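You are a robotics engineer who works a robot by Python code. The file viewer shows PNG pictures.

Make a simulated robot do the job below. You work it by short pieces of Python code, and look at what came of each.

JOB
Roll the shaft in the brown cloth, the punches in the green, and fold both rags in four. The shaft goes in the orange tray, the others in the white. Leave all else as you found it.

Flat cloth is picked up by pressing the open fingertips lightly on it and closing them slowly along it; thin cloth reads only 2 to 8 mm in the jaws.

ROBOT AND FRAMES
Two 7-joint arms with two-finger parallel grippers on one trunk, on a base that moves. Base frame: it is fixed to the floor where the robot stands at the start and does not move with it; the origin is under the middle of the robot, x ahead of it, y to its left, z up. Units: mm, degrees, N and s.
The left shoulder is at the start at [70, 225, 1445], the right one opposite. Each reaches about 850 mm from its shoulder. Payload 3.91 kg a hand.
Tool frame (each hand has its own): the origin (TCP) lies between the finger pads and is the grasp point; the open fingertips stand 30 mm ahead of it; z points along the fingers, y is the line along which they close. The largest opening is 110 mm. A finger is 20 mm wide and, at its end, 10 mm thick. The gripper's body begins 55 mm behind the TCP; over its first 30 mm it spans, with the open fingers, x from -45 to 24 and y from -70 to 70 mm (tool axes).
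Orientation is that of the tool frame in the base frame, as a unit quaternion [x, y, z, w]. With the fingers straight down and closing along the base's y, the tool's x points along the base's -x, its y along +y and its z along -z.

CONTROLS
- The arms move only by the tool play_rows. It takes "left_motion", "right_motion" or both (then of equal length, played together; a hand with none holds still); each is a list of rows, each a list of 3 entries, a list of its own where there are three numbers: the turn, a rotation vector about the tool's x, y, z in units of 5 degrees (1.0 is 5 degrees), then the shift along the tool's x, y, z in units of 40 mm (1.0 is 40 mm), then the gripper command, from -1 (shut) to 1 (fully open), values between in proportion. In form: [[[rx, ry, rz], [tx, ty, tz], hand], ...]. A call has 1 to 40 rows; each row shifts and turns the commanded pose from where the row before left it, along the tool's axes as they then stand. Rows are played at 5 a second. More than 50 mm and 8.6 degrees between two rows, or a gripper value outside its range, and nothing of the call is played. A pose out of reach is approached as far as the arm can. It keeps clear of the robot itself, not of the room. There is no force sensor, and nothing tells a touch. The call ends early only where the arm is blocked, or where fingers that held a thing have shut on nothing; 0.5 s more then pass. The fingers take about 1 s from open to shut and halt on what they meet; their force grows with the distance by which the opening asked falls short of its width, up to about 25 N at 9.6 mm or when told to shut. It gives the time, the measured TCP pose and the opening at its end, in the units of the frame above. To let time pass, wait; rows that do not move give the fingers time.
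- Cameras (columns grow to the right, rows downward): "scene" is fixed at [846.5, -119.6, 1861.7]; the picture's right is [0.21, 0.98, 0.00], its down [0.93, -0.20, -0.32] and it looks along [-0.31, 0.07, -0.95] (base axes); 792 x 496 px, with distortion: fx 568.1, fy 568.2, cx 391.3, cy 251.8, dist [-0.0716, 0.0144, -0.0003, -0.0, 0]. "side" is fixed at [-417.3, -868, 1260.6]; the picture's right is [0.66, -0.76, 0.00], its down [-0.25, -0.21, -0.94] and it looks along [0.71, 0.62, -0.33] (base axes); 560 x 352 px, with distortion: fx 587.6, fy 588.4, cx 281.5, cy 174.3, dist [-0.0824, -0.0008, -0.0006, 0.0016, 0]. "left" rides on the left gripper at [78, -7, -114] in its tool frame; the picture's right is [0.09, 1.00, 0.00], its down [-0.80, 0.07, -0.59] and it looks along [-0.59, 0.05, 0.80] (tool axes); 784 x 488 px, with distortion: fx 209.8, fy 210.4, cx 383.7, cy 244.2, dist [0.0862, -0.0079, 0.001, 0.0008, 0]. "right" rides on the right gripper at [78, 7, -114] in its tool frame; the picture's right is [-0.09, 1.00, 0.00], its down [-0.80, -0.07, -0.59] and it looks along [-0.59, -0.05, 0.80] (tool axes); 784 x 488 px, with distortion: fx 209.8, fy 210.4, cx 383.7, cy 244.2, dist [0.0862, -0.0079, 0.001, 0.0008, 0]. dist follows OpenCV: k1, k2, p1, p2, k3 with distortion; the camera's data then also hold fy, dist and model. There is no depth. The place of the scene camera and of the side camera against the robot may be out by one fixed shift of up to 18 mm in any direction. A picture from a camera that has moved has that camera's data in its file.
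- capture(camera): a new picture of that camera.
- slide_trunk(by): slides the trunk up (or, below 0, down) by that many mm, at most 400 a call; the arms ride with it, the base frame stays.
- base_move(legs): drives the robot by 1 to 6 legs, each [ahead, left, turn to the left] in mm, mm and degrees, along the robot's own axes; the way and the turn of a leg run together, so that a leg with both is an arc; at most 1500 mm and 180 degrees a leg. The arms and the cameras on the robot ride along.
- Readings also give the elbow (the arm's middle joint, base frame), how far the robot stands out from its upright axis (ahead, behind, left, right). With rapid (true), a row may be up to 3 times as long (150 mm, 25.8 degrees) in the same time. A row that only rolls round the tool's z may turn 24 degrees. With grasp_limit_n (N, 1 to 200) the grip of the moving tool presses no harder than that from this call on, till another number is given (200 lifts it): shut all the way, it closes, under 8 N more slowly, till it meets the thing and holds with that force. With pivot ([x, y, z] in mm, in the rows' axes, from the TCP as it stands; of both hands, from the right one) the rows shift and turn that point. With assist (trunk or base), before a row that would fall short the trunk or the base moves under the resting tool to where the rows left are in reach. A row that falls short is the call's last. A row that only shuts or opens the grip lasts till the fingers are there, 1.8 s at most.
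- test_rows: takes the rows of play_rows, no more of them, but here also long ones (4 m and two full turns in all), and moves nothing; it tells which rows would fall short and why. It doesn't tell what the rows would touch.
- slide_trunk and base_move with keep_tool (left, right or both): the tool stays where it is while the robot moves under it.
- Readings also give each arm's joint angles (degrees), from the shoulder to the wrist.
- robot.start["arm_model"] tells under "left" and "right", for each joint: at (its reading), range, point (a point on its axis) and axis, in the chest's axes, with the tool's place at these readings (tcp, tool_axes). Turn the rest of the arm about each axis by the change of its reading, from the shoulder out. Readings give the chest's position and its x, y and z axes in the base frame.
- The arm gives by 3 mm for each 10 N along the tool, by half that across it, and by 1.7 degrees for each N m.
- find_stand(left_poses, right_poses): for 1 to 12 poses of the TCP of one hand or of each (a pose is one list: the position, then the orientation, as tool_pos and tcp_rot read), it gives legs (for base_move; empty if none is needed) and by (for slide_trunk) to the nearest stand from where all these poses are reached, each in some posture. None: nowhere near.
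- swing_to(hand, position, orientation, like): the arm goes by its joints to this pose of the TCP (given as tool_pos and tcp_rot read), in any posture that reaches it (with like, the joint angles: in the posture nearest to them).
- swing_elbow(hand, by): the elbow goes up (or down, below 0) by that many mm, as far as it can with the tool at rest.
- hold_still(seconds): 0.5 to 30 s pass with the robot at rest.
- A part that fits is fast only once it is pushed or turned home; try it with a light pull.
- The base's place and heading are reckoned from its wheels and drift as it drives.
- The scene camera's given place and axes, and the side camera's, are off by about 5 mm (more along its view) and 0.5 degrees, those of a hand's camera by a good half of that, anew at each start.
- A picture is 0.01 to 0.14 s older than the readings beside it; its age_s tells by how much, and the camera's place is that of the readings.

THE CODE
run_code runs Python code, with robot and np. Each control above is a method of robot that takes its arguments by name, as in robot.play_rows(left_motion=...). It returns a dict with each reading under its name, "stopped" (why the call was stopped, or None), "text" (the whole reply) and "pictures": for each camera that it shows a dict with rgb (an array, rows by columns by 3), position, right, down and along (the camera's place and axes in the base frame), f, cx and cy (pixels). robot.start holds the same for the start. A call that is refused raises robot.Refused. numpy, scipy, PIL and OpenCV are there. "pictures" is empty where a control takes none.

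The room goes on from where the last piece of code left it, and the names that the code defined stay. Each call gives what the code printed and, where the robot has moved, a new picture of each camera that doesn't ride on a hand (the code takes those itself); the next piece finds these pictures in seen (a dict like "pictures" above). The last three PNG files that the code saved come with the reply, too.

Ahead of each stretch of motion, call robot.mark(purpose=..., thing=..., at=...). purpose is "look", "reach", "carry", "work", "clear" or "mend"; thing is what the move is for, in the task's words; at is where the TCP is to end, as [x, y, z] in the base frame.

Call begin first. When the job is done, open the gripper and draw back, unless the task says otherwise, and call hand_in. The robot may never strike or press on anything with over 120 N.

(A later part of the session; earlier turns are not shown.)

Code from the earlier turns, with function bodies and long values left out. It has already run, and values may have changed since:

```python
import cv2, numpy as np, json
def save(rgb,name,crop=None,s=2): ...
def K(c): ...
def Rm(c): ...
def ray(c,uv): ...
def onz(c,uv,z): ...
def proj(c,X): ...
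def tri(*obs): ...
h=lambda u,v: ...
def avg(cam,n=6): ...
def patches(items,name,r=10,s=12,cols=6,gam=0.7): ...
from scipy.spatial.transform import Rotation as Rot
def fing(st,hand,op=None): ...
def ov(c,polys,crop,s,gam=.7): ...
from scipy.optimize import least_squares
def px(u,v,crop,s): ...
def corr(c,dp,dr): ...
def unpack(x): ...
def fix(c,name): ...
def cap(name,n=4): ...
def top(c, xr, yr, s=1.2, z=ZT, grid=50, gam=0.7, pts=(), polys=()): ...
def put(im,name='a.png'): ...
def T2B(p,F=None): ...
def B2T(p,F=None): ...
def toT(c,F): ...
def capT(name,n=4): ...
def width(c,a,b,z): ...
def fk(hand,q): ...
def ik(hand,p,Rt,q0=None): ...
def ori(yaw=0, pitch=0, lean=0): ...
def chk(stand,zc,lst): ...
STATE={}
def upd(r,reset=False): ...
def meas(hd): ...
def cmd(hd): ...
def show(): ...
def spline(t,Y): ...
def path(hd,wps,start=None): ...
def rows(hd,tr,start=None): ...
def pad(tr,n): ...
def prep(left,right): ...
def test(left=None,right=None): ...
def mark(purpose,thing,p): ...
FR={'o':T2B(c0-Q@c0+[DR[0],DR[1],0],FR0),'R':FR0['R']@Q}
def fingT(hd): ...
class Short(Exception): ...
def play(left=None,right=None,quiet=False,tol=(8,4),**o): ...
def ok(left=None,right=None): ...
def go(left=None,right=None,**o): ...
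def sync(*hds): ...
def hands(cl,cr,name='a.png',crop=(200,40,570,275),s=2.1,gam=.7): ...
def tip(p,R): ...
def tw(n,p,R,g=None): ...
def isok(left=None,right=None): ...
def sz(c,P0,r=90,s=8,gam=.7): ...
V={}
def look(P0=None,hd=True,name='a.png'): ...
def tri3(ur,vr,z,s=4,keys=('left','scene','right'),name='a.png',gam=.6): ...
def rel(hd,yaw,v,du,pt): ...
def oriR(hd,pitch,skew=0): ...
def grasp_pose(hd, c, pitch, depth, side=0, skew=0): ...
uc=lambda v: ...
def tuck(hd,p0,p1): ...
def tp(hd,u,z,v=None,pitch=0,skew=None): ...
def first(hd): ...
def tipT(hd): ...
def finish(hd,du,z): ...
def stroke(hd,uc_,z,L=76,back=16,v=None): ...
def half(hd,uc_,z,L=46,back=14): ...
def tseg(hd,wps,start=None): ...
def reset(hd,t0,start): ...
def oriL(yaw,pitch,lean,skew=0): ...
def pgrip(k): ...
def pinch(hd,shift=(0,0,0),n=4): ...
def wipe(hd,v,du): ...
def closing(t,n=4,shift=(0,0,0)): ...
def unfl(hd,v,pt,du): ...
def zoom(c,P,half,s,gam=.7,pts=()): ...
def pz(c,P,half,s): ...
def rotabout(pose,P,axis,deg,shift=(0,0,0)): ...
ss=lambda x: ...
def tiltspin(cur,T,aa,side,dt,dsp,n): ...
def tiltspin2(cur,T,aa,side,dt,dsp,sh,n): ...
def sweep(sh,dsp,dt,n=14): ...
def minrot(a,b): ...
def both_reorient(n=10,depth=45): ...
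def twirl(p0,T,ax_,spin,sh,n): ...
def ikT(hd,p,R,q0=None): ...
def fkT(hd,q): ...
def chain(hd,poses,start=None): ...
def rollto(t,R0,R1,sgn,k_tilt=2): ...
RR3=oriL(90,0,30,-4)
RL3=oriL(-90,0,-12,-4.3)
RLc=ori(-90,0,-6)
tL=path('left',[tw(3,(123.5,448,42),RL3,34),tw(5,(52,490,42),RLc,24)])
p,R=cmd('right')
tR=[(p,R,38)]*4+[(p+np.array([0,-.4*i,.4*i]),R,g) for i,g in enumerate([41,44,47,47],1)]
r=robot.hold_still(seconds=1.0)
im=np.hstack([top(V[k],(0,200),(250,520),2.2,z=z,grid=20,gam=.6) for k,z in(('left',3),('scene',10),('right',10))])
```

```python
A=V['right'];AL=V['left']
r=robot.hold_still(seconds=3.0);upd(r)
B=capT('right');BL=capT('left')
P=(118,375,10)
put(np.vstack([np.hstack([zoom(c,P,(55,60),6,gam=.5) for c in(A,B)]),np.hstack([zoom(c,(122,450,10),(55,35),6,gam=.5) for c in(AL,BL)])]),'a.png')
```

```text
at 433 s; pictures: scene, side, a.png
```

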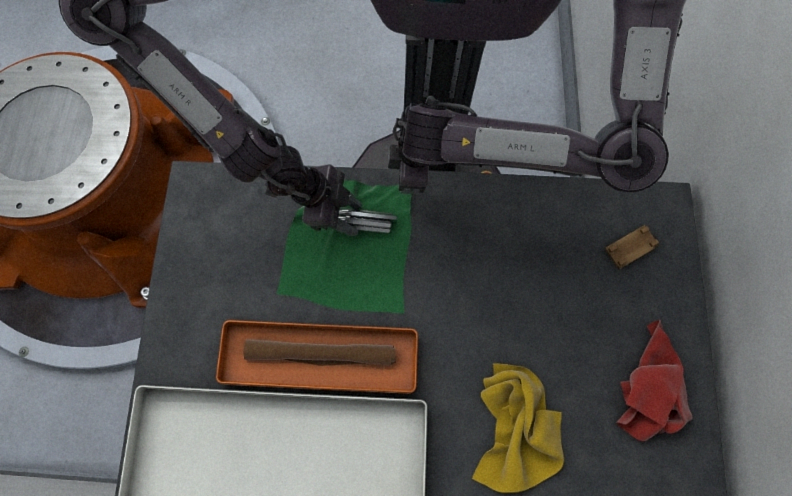

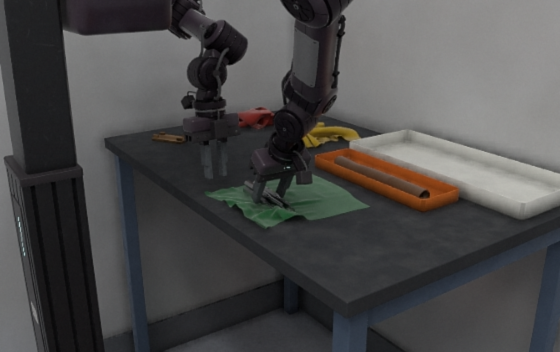

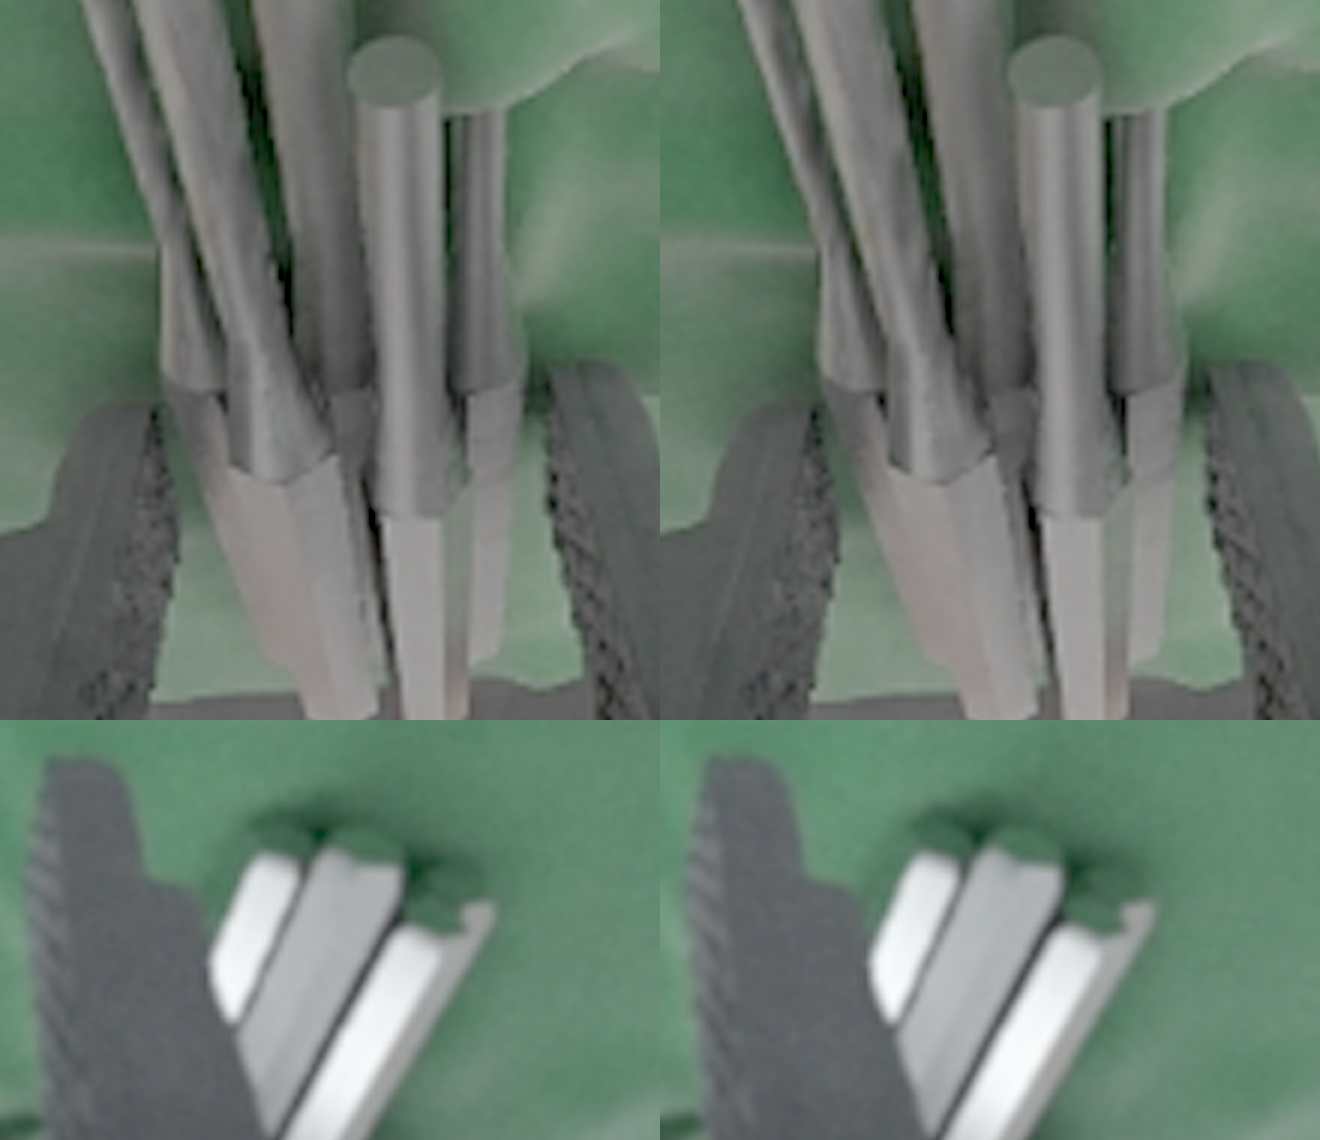

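```python
RRc=ori(90,0,6)
mark('reach','green cloth',tip((48,292,36),RRc))
tR=path('right',[tw(3,(119,393,15),RR3,56),tw(3,(116,375,48),oriL(90,0,26,-3),56),tw(6,(48,292,36),RRc,24)])
go(right=tR)
look((100,380,15))
im=np.hstack([top(V[k],(0,200),(250,520),2.2,z=z,grid=20,gam=.6) for k,z in(('left',3),('scene',10),('right',3))]);put(im,'c.png')
```

```text
rows 12 took 2.8
t 435.9 stopped None chest z 1337.4
left [ 51.4 493.4  72.3] -cmd [-0.6  0.2  0.5] [-0.1  0.1  0.2] open 23.2 q [53, 7, -100, 102, -76, -39, 92] elb [134. 802. 355.]
right [ 48.1 287.4  65.5] -cmd [ 0.1 -1.4 -0.3] [ 0.3 -0.3  0.1] open 24.2 q [46, 82, -100, 127, -42, -29, 29] elb [-62.  42. 492.]
at 436 s; pictures: scene, side, a.png, c.png
```

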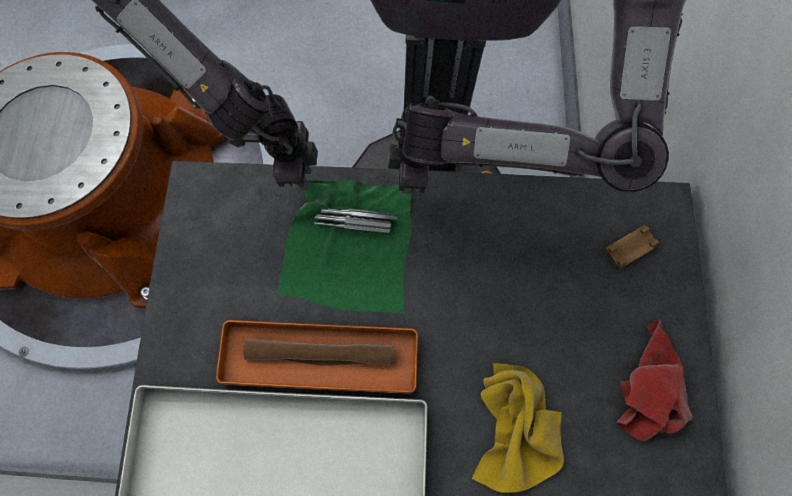

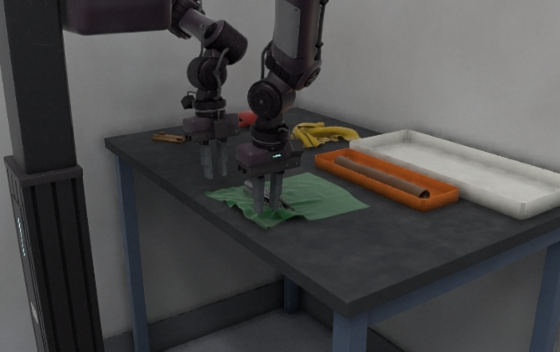

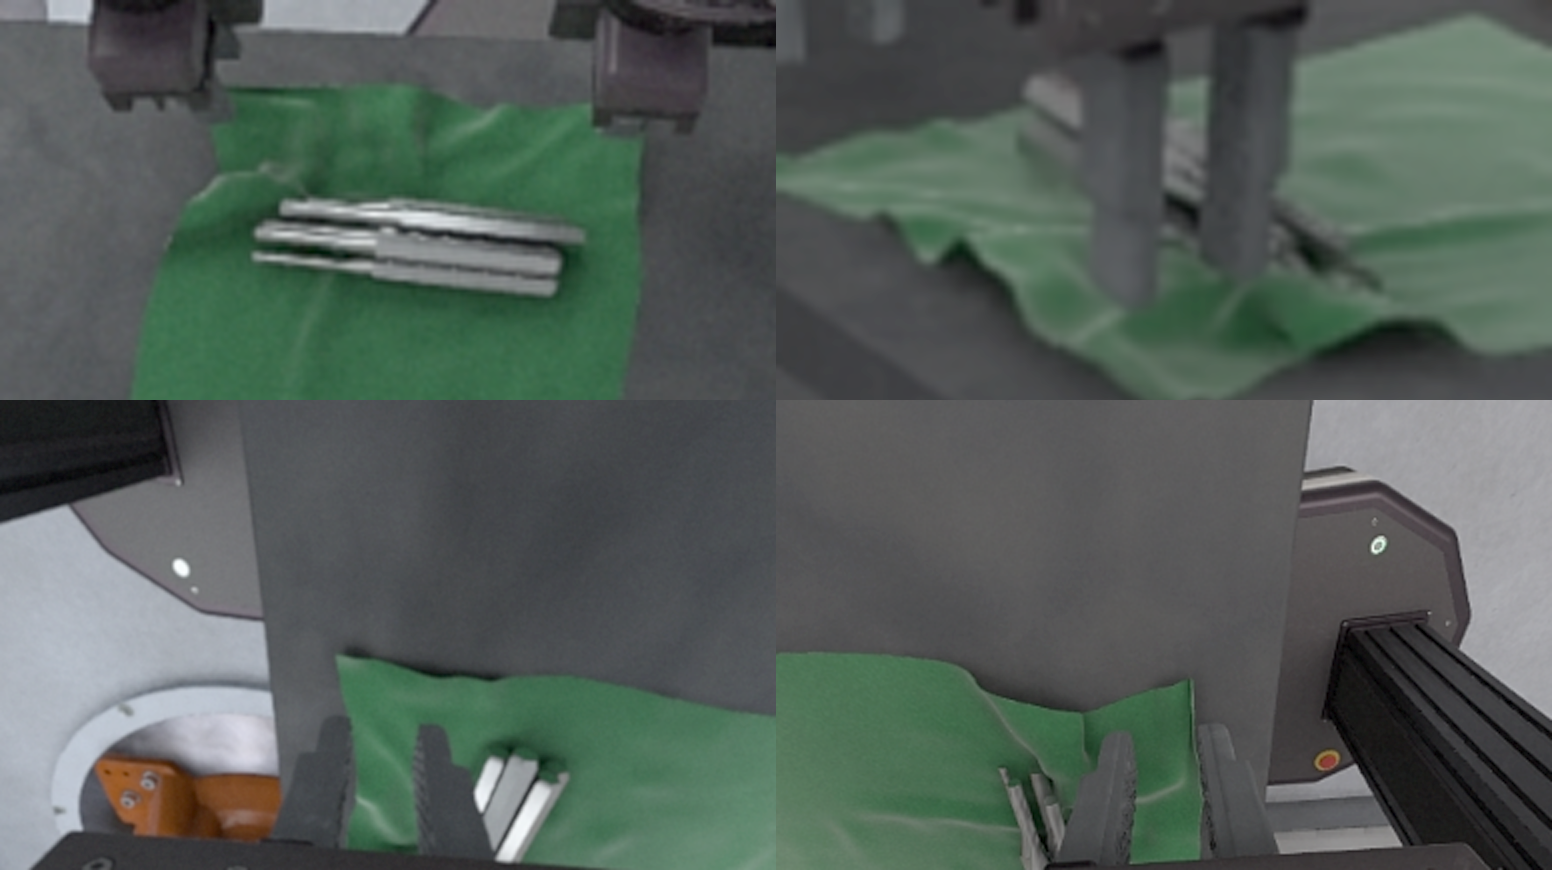

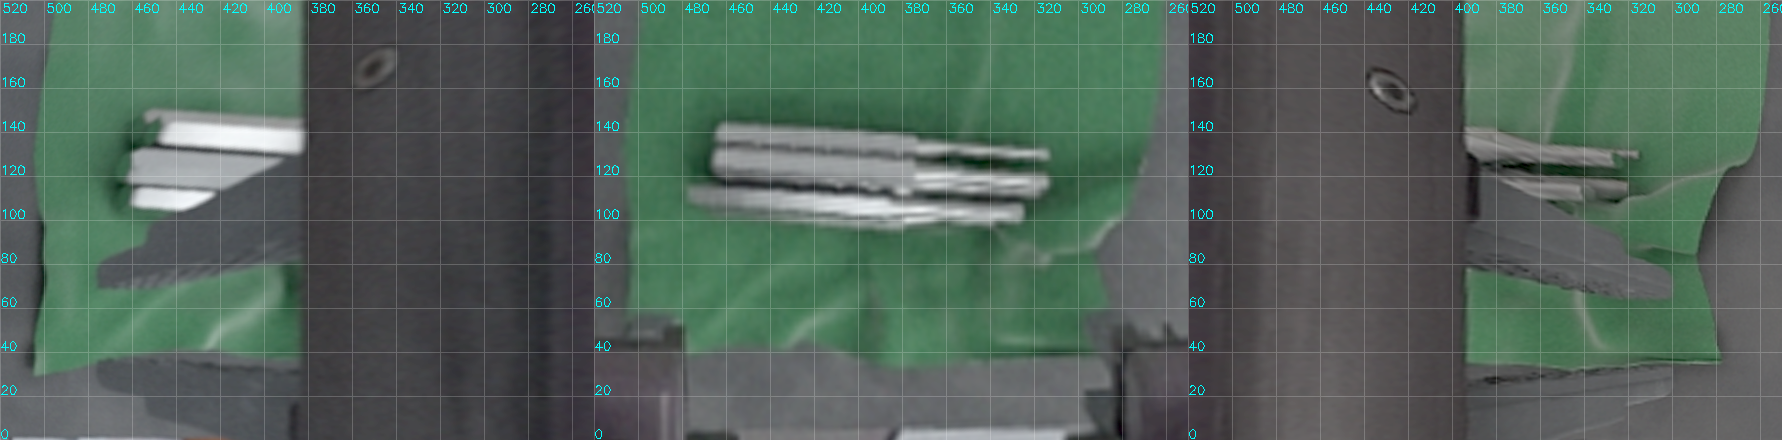

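```python
def flap(hd,P0,P1,R0,R1,zt,n,start):
    out=[];rv=Rot.from_matrix(R1@R0.T).as_rotvec();P0=np.array(P0,float);P1=np.array(P1,float)
    for i in range(1,n+1):
        a=ss(i/n)*.5+.5*i/n;th=np.pi*a*.86
        f=(1-np.cos(th))/(1-np.cos(np.pi*.86))
        P=P0+(P1-P0)*f;P[2]=P0[2]+zt*np.sin(th)+(P1[2]-P0[2]-zt*np.sin(np.pi*.86))*f
        R=Rot.from_rotvec(rv*a).as_matrix()@R0
        out.append((tip(P,R),R,start[2]))
    return out
for pit in(-25,-30,-35,-45):
    RLe=ori(-90,pit,-3);RRe=ori(90,pit,3)
    tL=path('left',[tw(3,(48.5,490,0),ori(-90,0,0),22)]);tL+=flap('left',(58,490,0),(133,489,27),ori(-90,0,0),RLe,36,10,tL[-1])
    tR=path('right',[tw(3,(51,293,0),ori(90,0,0),22)]);tR+=flap('right',(61,293,0),(125,294,25),ori(90,0,0),RRe,33,10,tR[-1])
    print(pit);test(tL,tR)
for t in tL: print((t[0]+30*t[1][:,2]).round(1))
# self motion of the left arm
p,R=cmd('left');q=np.array(STATE['left_joint angles'],float)
C=np.array(STATE['chest axes']).T;c=np.array(STATE['chest position']);pc=C.T@(T2B(p)-c);Rc_=C.T@FR['R']@R
for j1 in np.arange(q[0],-10,-6):
    s=least_squares(lambda x:np.r_[fk('left',np.r_[j1,x])[0]-pc,Rot.from_matrix(fk('left',np.r_[j1,x])[1].T@Rc_).as_rotvec()*200],q[1:]);q=np.r_[j1,s.x]
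    print(q.round(),round(np.linalg.norm(s.fun),1),fkT('left',q)[2][3].round())
```

```text
-25
left_motion 13 max step 19.3 mm 3.1 deg
right_motion 13 max step 16.6 mm 3.1 deg
every row is in reach
-30
left_motion 13 max step 19.3 mm 3.7 deg
right_motion 13 max step 16.6 mm 3.7 deg
every row is in reach
-35
left_motion 13 max step 19.3 mm 4.4 deg
right_motion 13 max step 16.6 mm 4.4 deg
every row is in reach
-45
left_motion 13 max step 19.3 mm 5.6 deg
right_motion 13 max step 16.6 mm 5.6 deg
every row is in reach
[ 50.9 490.   29.2]
[ 49.3 490.    9.9]
[ 48.5 490.   -0. ]
[ 58.6 490.    6.3]
[ 61.3 490.   14.9]
[ 67.2 489.9  24.5]
[ 76.6 489.8  33.5]
[ 88.8 489.6  39.9]
[101.9 489.4  42.6]
[113.9 489.3  41.4]
[123.3 489.1  37.2]
[129.6 489.   31.8]
[133. 489.  27.]
[  53.    7. -100.  101.  -76.  -39.   91.] 0.0 [133. 799. 356.]
[ 47.   8. -94. 101. -80. -44.  88.] 0.0 [114. 805. 334.]
[ 41.   8. -88. 100. -84. -48.  85.] 0.0 [ 93. 808. 313.]
[ 35.   8. -82.  99. -89. -53.  83.] 0.0 [ 70. 808. 295.]
[ 29.   7. -76.  98. -93. -58.  81.] 0.0 [ 46. 804. 279.]
[ 23.   6. -69.  97. -98. -64.  79.] 0.0 [ 20. 797. 265.]
[  17.    3.  -62.   95. -103.  -70.   77.] 0.0 [ -7. 784. 254.]
[  11.   -1.  -55.   93. -112.  -77.   78.] 0.0 [-36. 765. 247.]
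[   5.   -8.  -47.   88. -132.  -86.   90.] 3.1 [-65. 728. 246.]
[  -1.   -5.  -43.   94. -110.  -89.   63.] 9.2 [-95. 747. 240.]
[ -7.  -4. -40.  98. -91. -93.  40.] 7.2 [-125.  752.  240.]
at 436 s; pictures: scene, side
```

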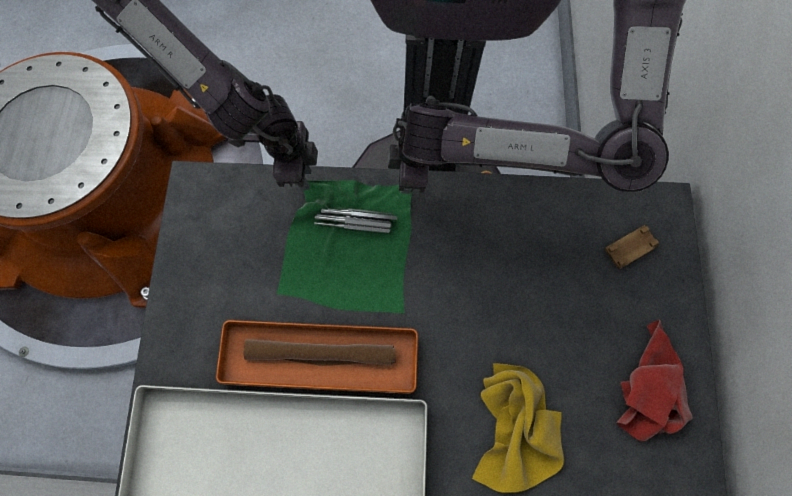

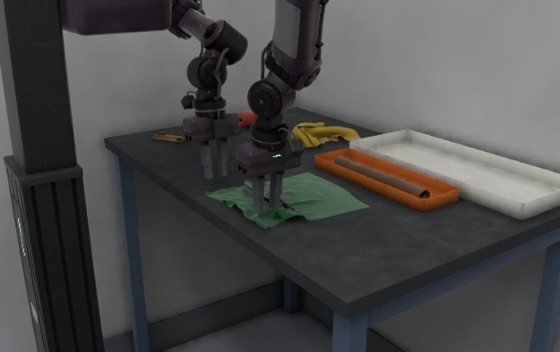

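```python
RL0=ori(-90,0,0);RR0=ori(90,0,0)
mark('reach','green cloth',tip((59,490,0),RL0))
tL=path('left',[tw(3,(49.3,490,7),RL0,22),tw(2,(49.3,490,-0.3),RL0,22)]);tL+=closing(tL,4,(10,0,0))
tR=path('right',[tw(3,(51,294,7),RR0,22),tw(2,(51,294,0),RR0,22)]);tR+=closing(tR,4,(10,0,0))
go(tL,tR)
look((100,380,15))
```

```text
rows 10 took 2.4
t 438.3 stopped None chest z 1337.0
left [ 57.2 489.2  31.9] -cmd [-2.1 -0.8  2.2] [-0.   0.2 -0.1] open 2.1 q [58, -2, -111, 91, -71, -32, 94] elb [146. 755. 374.]
right [ 60.7 293.1  31.8] -cmd [-0.3 -0.9  1.8] [0.2 0.  0.2] open 7.6 q [45, 71, -100, 120, -46, -36, 35] elb [-26.  58. 454.]
at 438 s; pictures: scene, side, a.png
```

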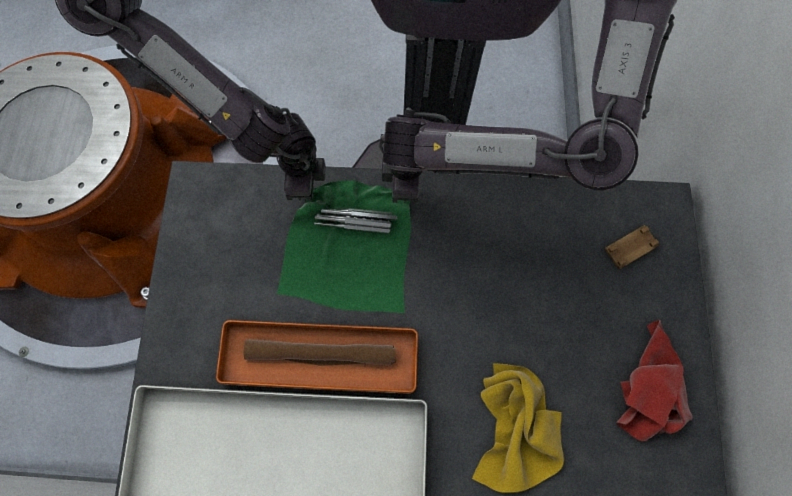

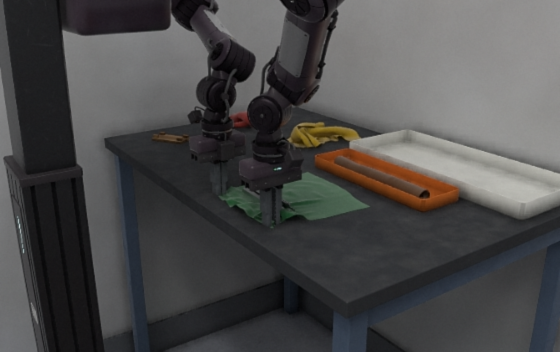

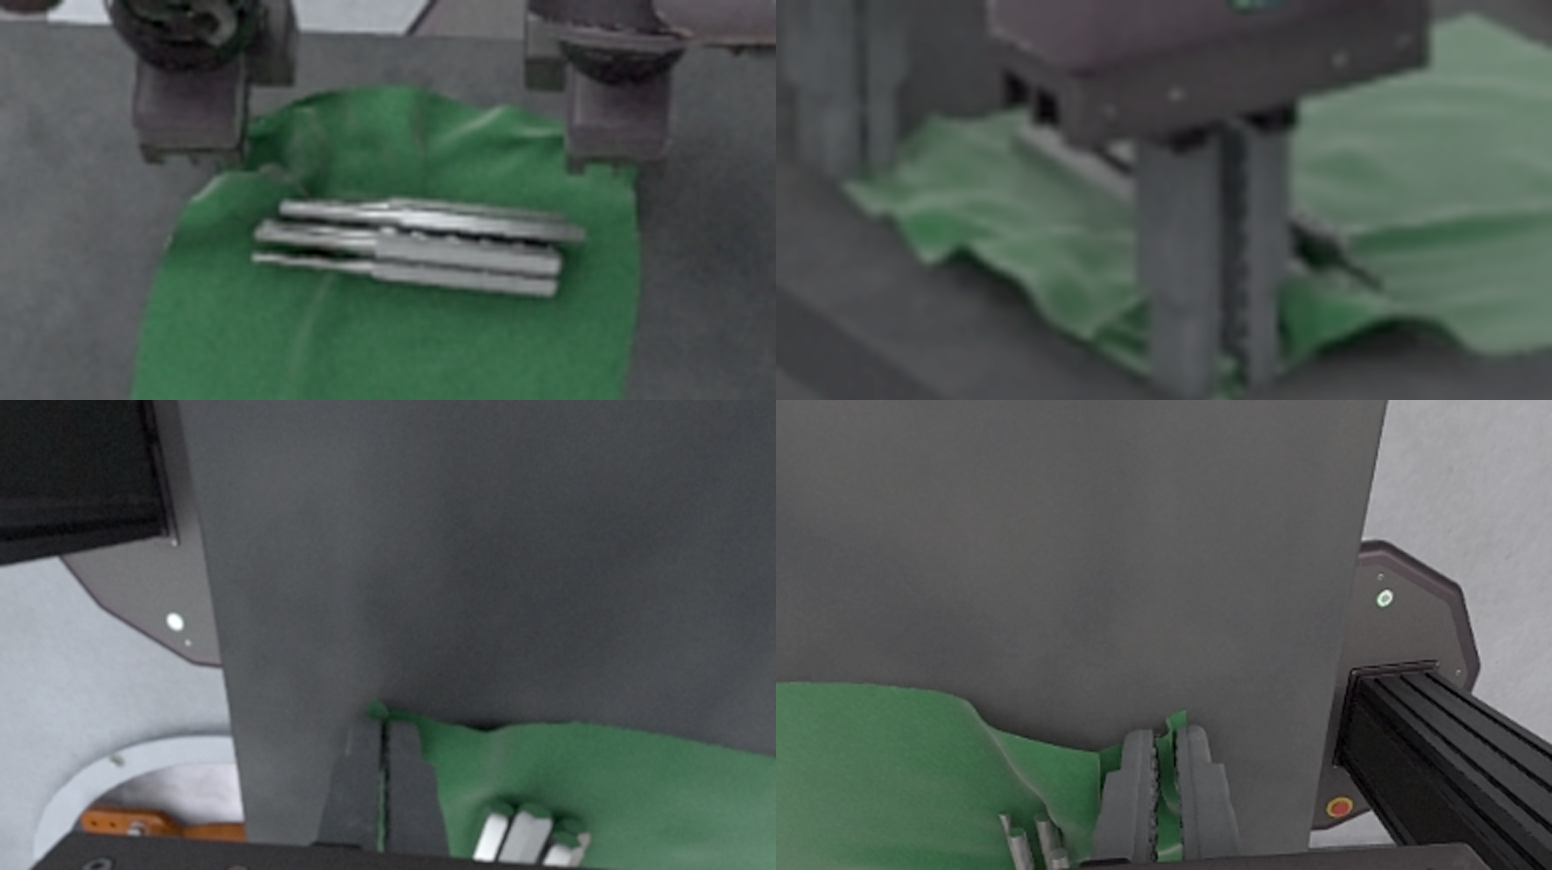

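```python
RLe=ori(-90,-45,-3);RRe=ori(90,-45,3)
fL=flap('left',(59.3,490,-.3),(134,496,27),RL0,RLe,36,12,(0,0,0))
fR=flap('right',(61,294,0),(126,287,25),RR0,RRe,33,12,(0,0,0))
# spread early
for i in range(12):
    w=min(1,(i+1)/5)
    P=fL[i][0]+30*fL[i][1][:,2];P[1]=490+7*w;fL[i]=(tip(P,fL[i][1]),fL[i][1],0)
    P=fR[i][0]+30*fR[i][1][:,2];P[1]=294-8*w;fR[i]=(tip(P,fR[i][1]),fR[i][1],0)
mark('work','green cloth',fL[-1][0])
go(fL[:7],fR[:7])
look((100,380,15))
put(np.hstack([zoom(V['side'],(100,380,20),(60,40),7,gam=.6),zoom(V['scene'],(100,380,20),(80,56),5,gam=.6)]),'b.png')
```

```text
rows 7 took 2.5
t 440.8 stopped None chest z 1337.3
left [114.3 498.6  68.9] -cmd [-0.2  0.7 -0.1] [-0.   0.2 -0. ] open 1.8 q [69, 0, -110, 77, -70, 11, 79] elb [174. 764. 426.]
right [112.2 284.2  64.6] -cmd [ 1.3 -0.8 -1.1] [ 0.1 -0.1  0.3] open 7.6 q [62, 55, -100, 98, -78, -1, 43] elb [ 58.  99. 447.]
at 441 s; pictures: scene, side, a.png, b.png
```

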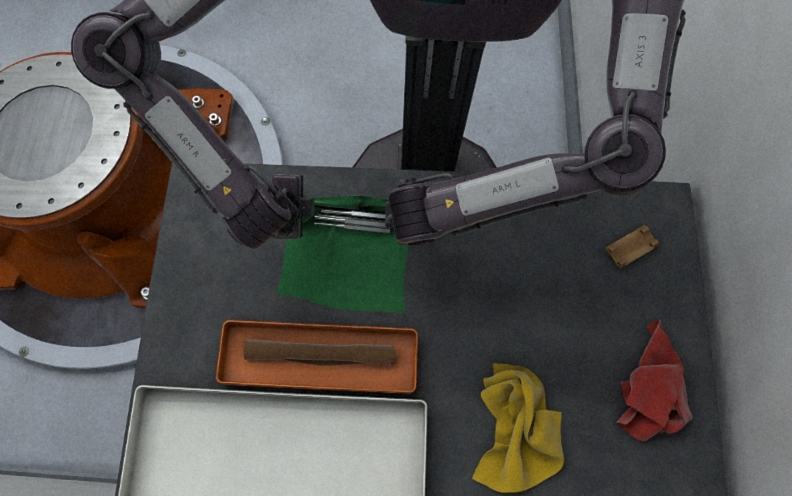

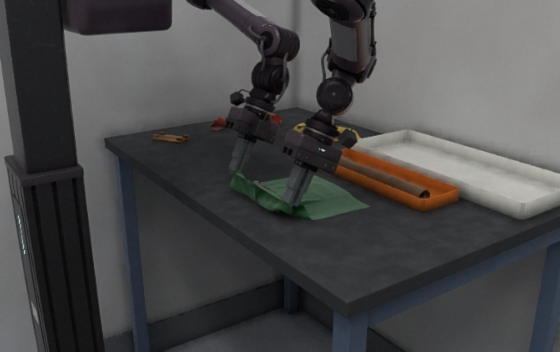

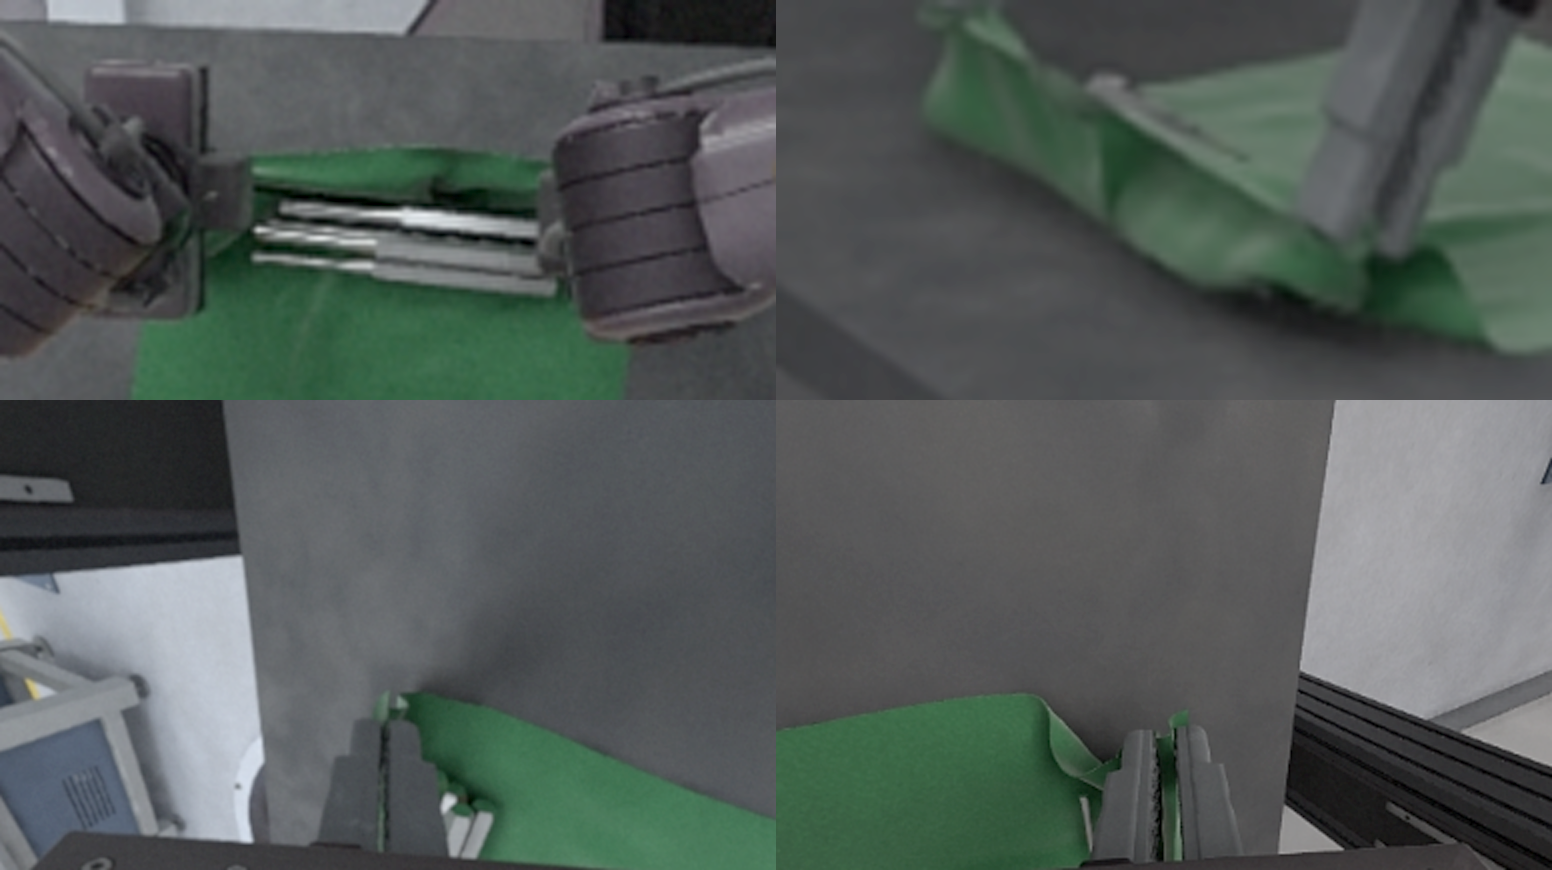

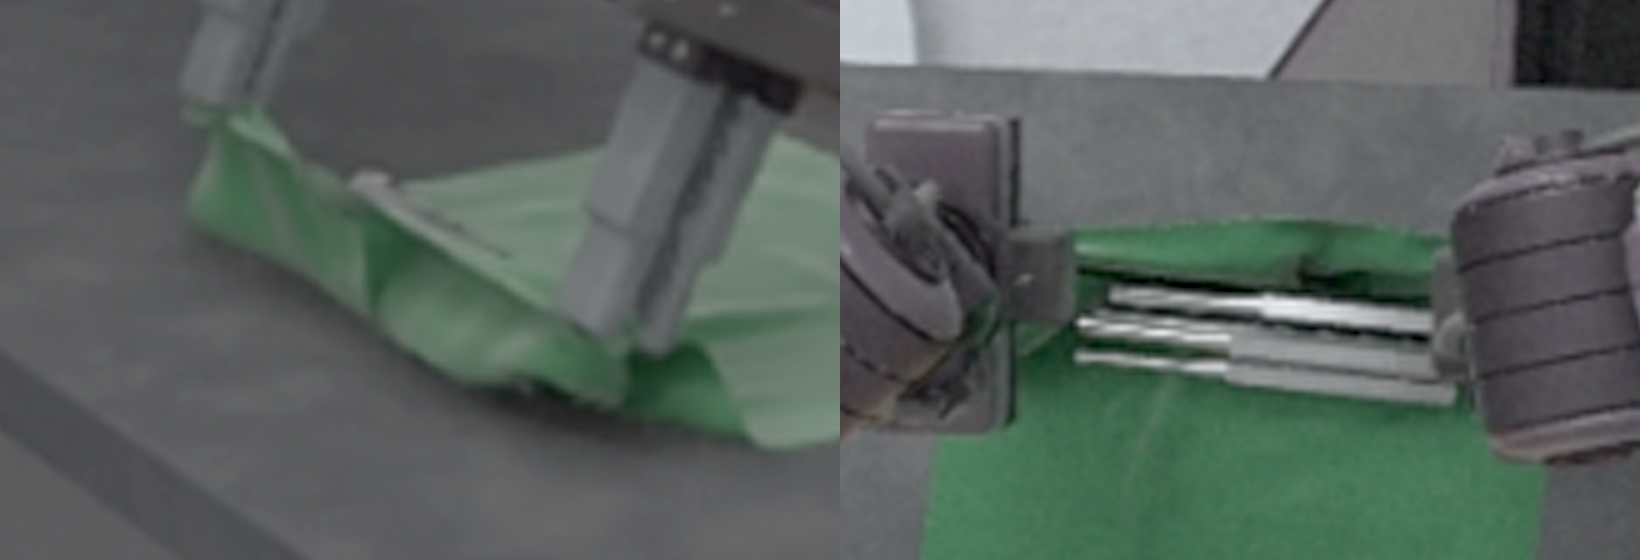

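```python
tL=path('left',[tw(2,(116,498,42),ori(-90,-36,-2),0),tw(3,(134,498,35),RLe,0)])
tR=path('right',[tw(2,(112,285,39),ori(90,-36,2),0),tw(3,(128,285,33),RRe,0)])
go(tL,tR)
look((100,380,15))
put(np.hstack([zoom(V['side'],(110,380,20),(60,40),7,gam=.6),zoom(V['scene'],(110,380,20),(80,56),5,gam=.6)]),'b.png')
```

```text
rows 5 took 2.4
t 443.2 stopped None chest z 1337.4
left [154.2 499.5  56.7] -cmd [-0.9 -0.1  0.5] [ 0.2  0.  -0.1] open 1.8 q [70, -18, -130, 41, -72, 52, 60] elb [155. 679. 429.]
right [149.7 282.7  53.4] -cmd [ 0.6 -0.7 -0.8] [-0.1 -0.2  0.3] open 2.1 q [71, 33, -120, 67, -83, 28, 30] elb [139. 186. 444.]
at 443 s; pictures: scene, side, a.png, b.png
```

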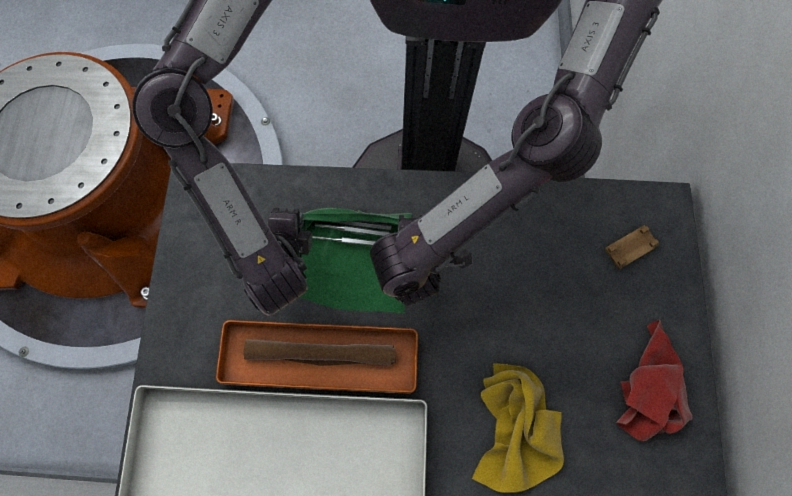

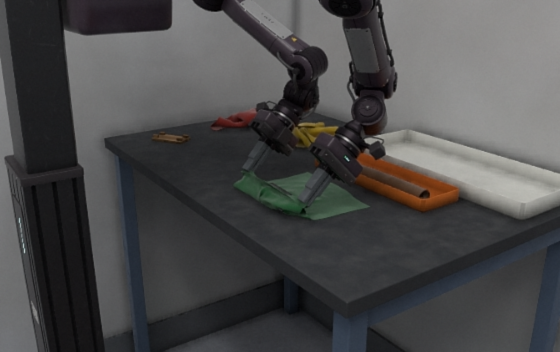

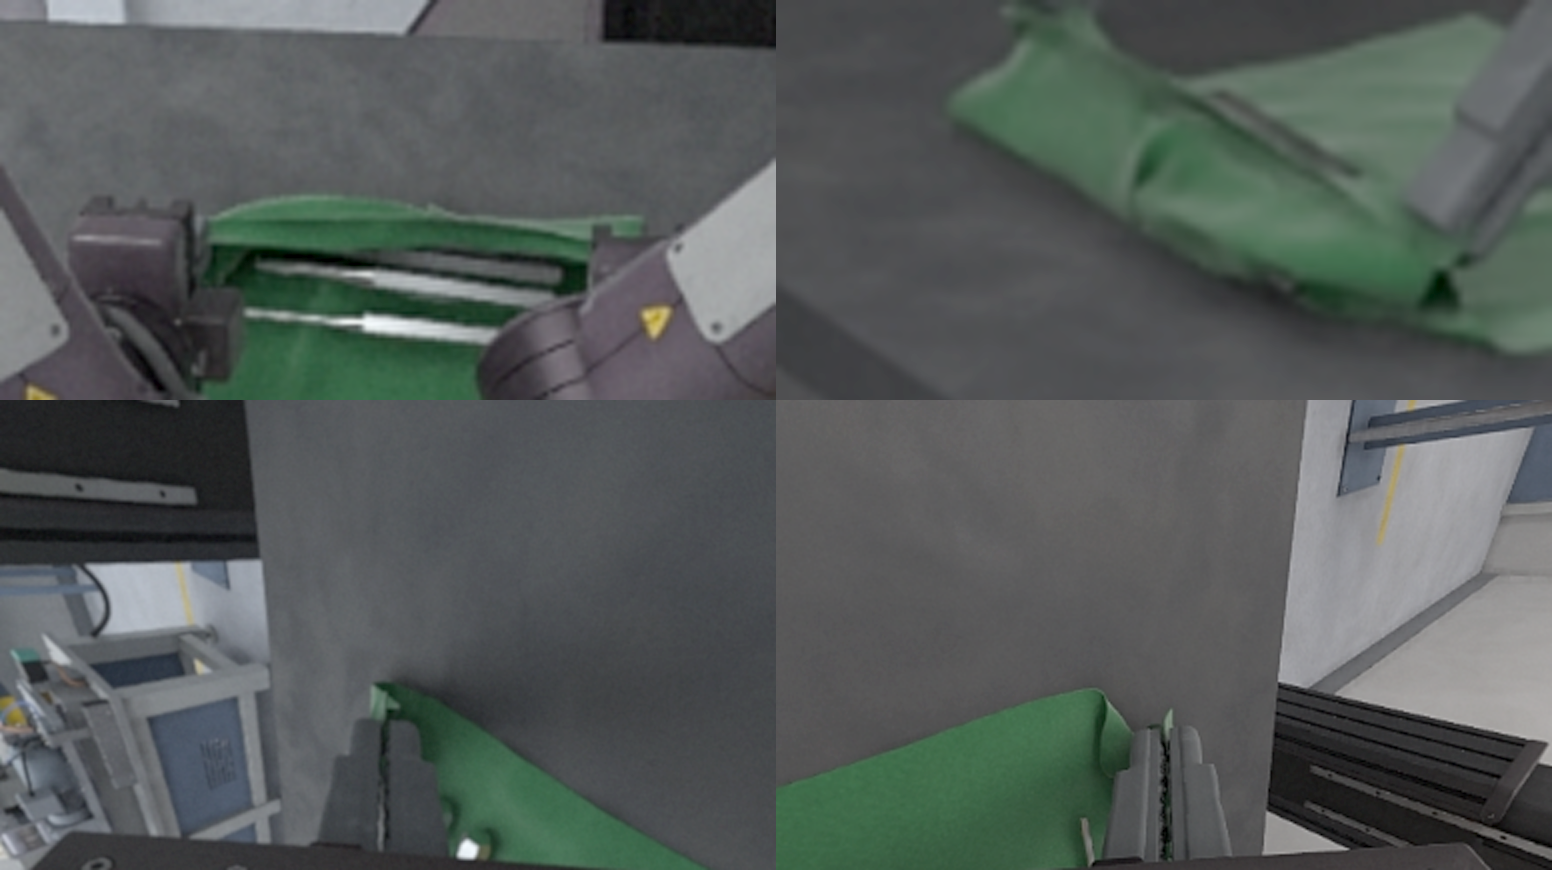

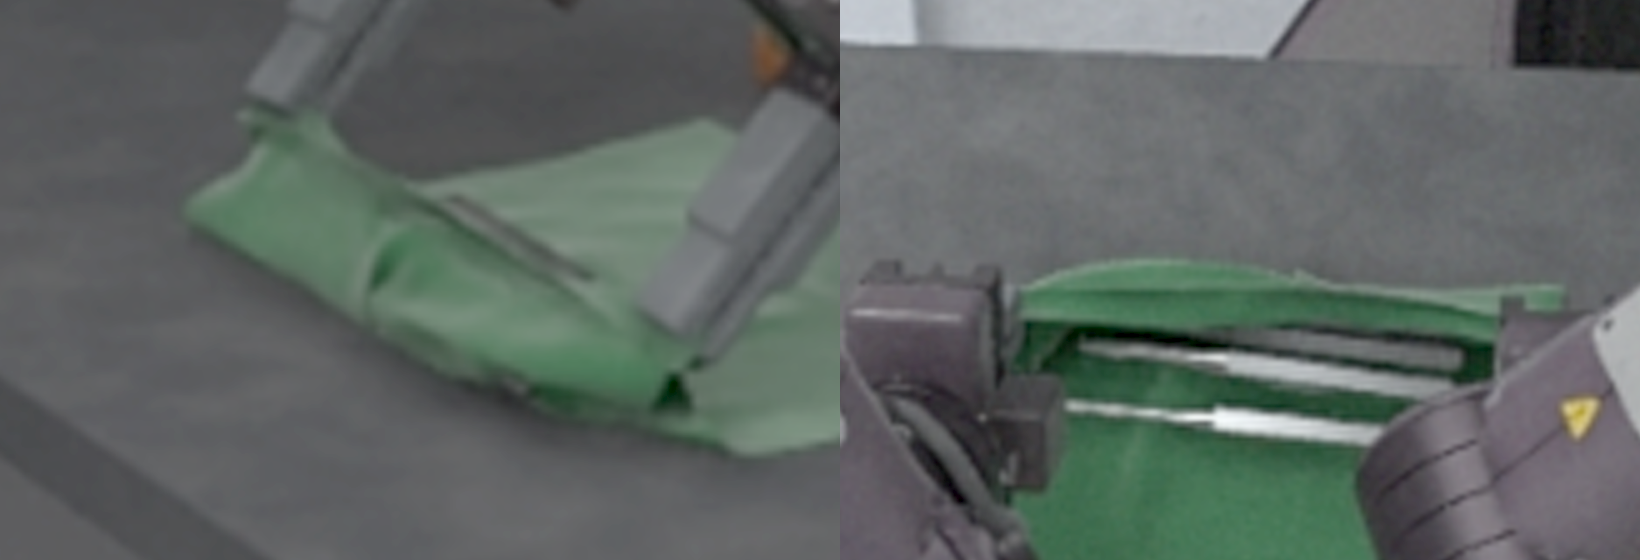

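```python
im=np.hstack([top(V[k],(60,220),(250,520),2.2,z=z,grid=20,gam=.55) for k,z in(('left',8.7),('scene',8.7),('right',8.7))])
im2=np.hstack([zoom(V['left'],(140,470,12),(50,40),6,gam=.5),zoom(V['right'],(130,315,12),(50,40),6,gam=.5),zoom(V['scene'],(130,390,12),(58,48),5,gam=.5)])
W=max(im.shape[1],im2.shape[1]);f_=lambda a:np.pad(a,((0,0),(0,W-a.shape[1]),(0,0)))
put(np.vstack([f_(im),f_(im2)]),'c.png')
```

```text
at 443 s; pictures: c.png
```

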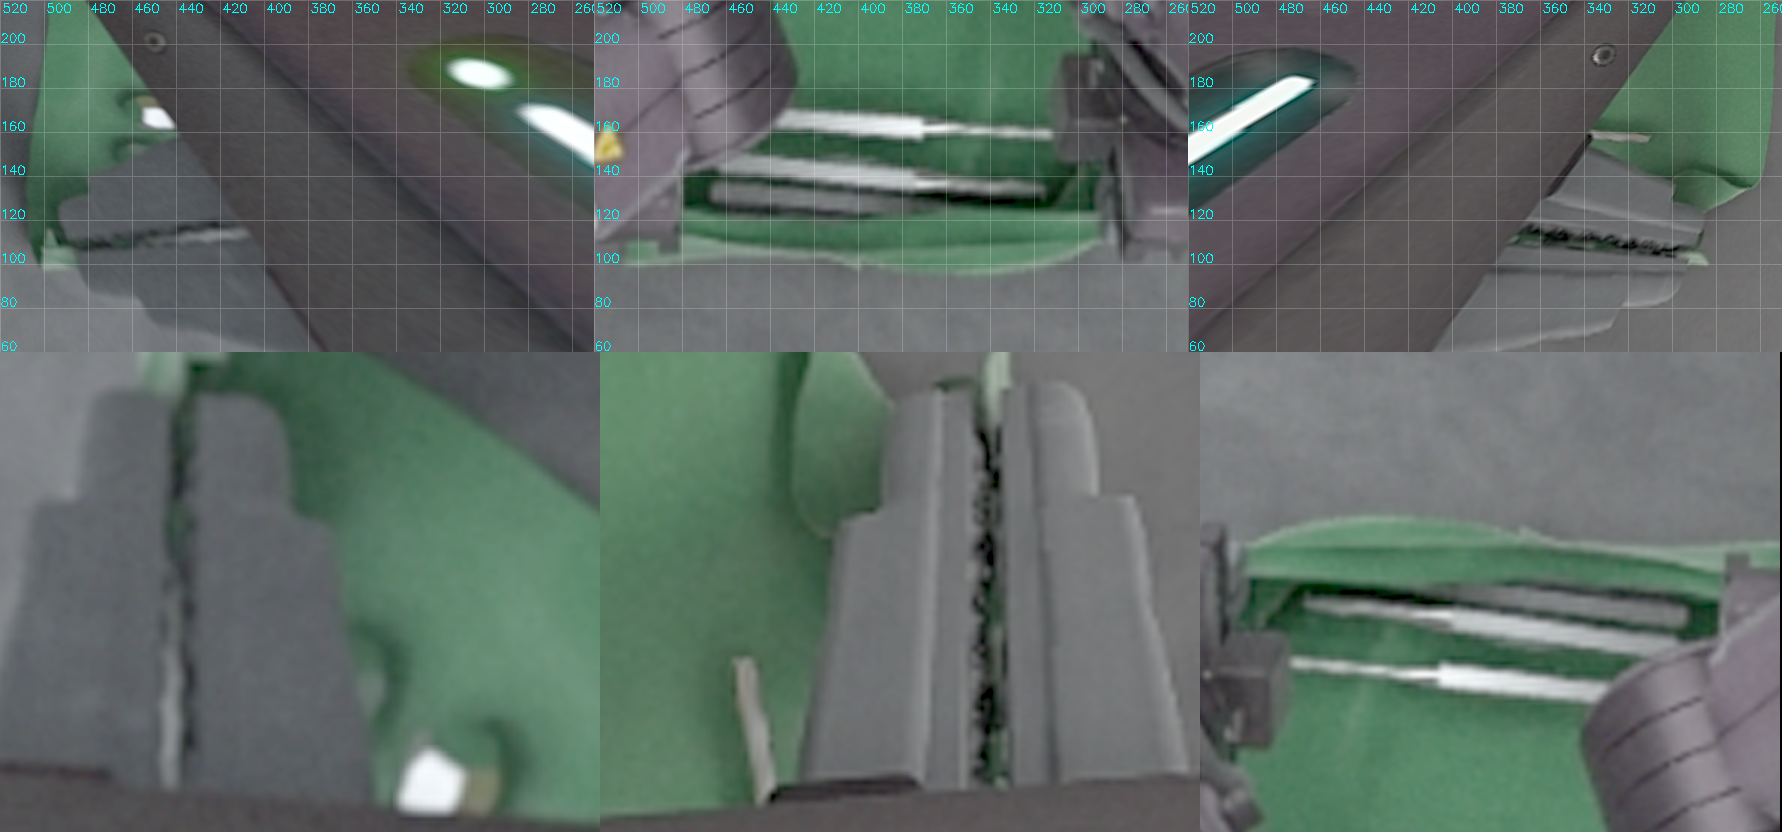

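```python
mark('work','green cloth',tip((139,494,22),RLe))
tL=path('left',[tw(3,(139,495,22),RLe,0)]);tR=path('right',[tw(3,(132,288,21),RRe,0)])
tL+=path('left',[tw(3,(143,495,23),RLe,18)],start=tL[-1]);tR+=path('right',[tw(3,(136,288,22),RRe,18)],start=tR[-1])
tL+=path('left',[tw(3,(168,498,42),ori(-90,-35,-3),20),tw(6,(275,490,45),ori(-90,0,0),24)],start=tL[-1])
tR+=path('right',[tw(3,(161,284,41),ori(90,-35,3),20),tw(6,(262,274,45),ori(90,0,0),24)],start=tR[-1])
go(tL,tR)
look((150,380,15))
put(np.hstack([zoom(V['side'],(140,380,20),(60,40),7,gam=.6),zoom(V['scene'],(150,380,20),(80,56),5,gam=.6)]),'b.png')
im=np.hstack([top(V[k],(60,330),(240,530),2.1,z=z,grid=20,gam=.55) for k,z in(('left',3),('scene',8.7),('right',3))]);put(im,'c.png')
```

```text
rows 15 took 4.7
t 447.9 stopped None chest z 1337.4
left [274.4 491.1  75. ] -cmd [-0.6  1.1  0. ] [-0.1  0.2  0.2] open 23.9 q [83, -9, -123, 67, -57, 6, 80] elb [186. 722. 492.]
right [262.1 273.1  75.1] -cmd [ 0.1 -0.9  0.1] [ 0.2 -0.3  0.1] open 24.2 q [84, 52, -120, 96, -55, -8, 42] elb [ 90. 110. 506.]
at 448 s; pictures: scene, side, a.png, b.png, c.png
```

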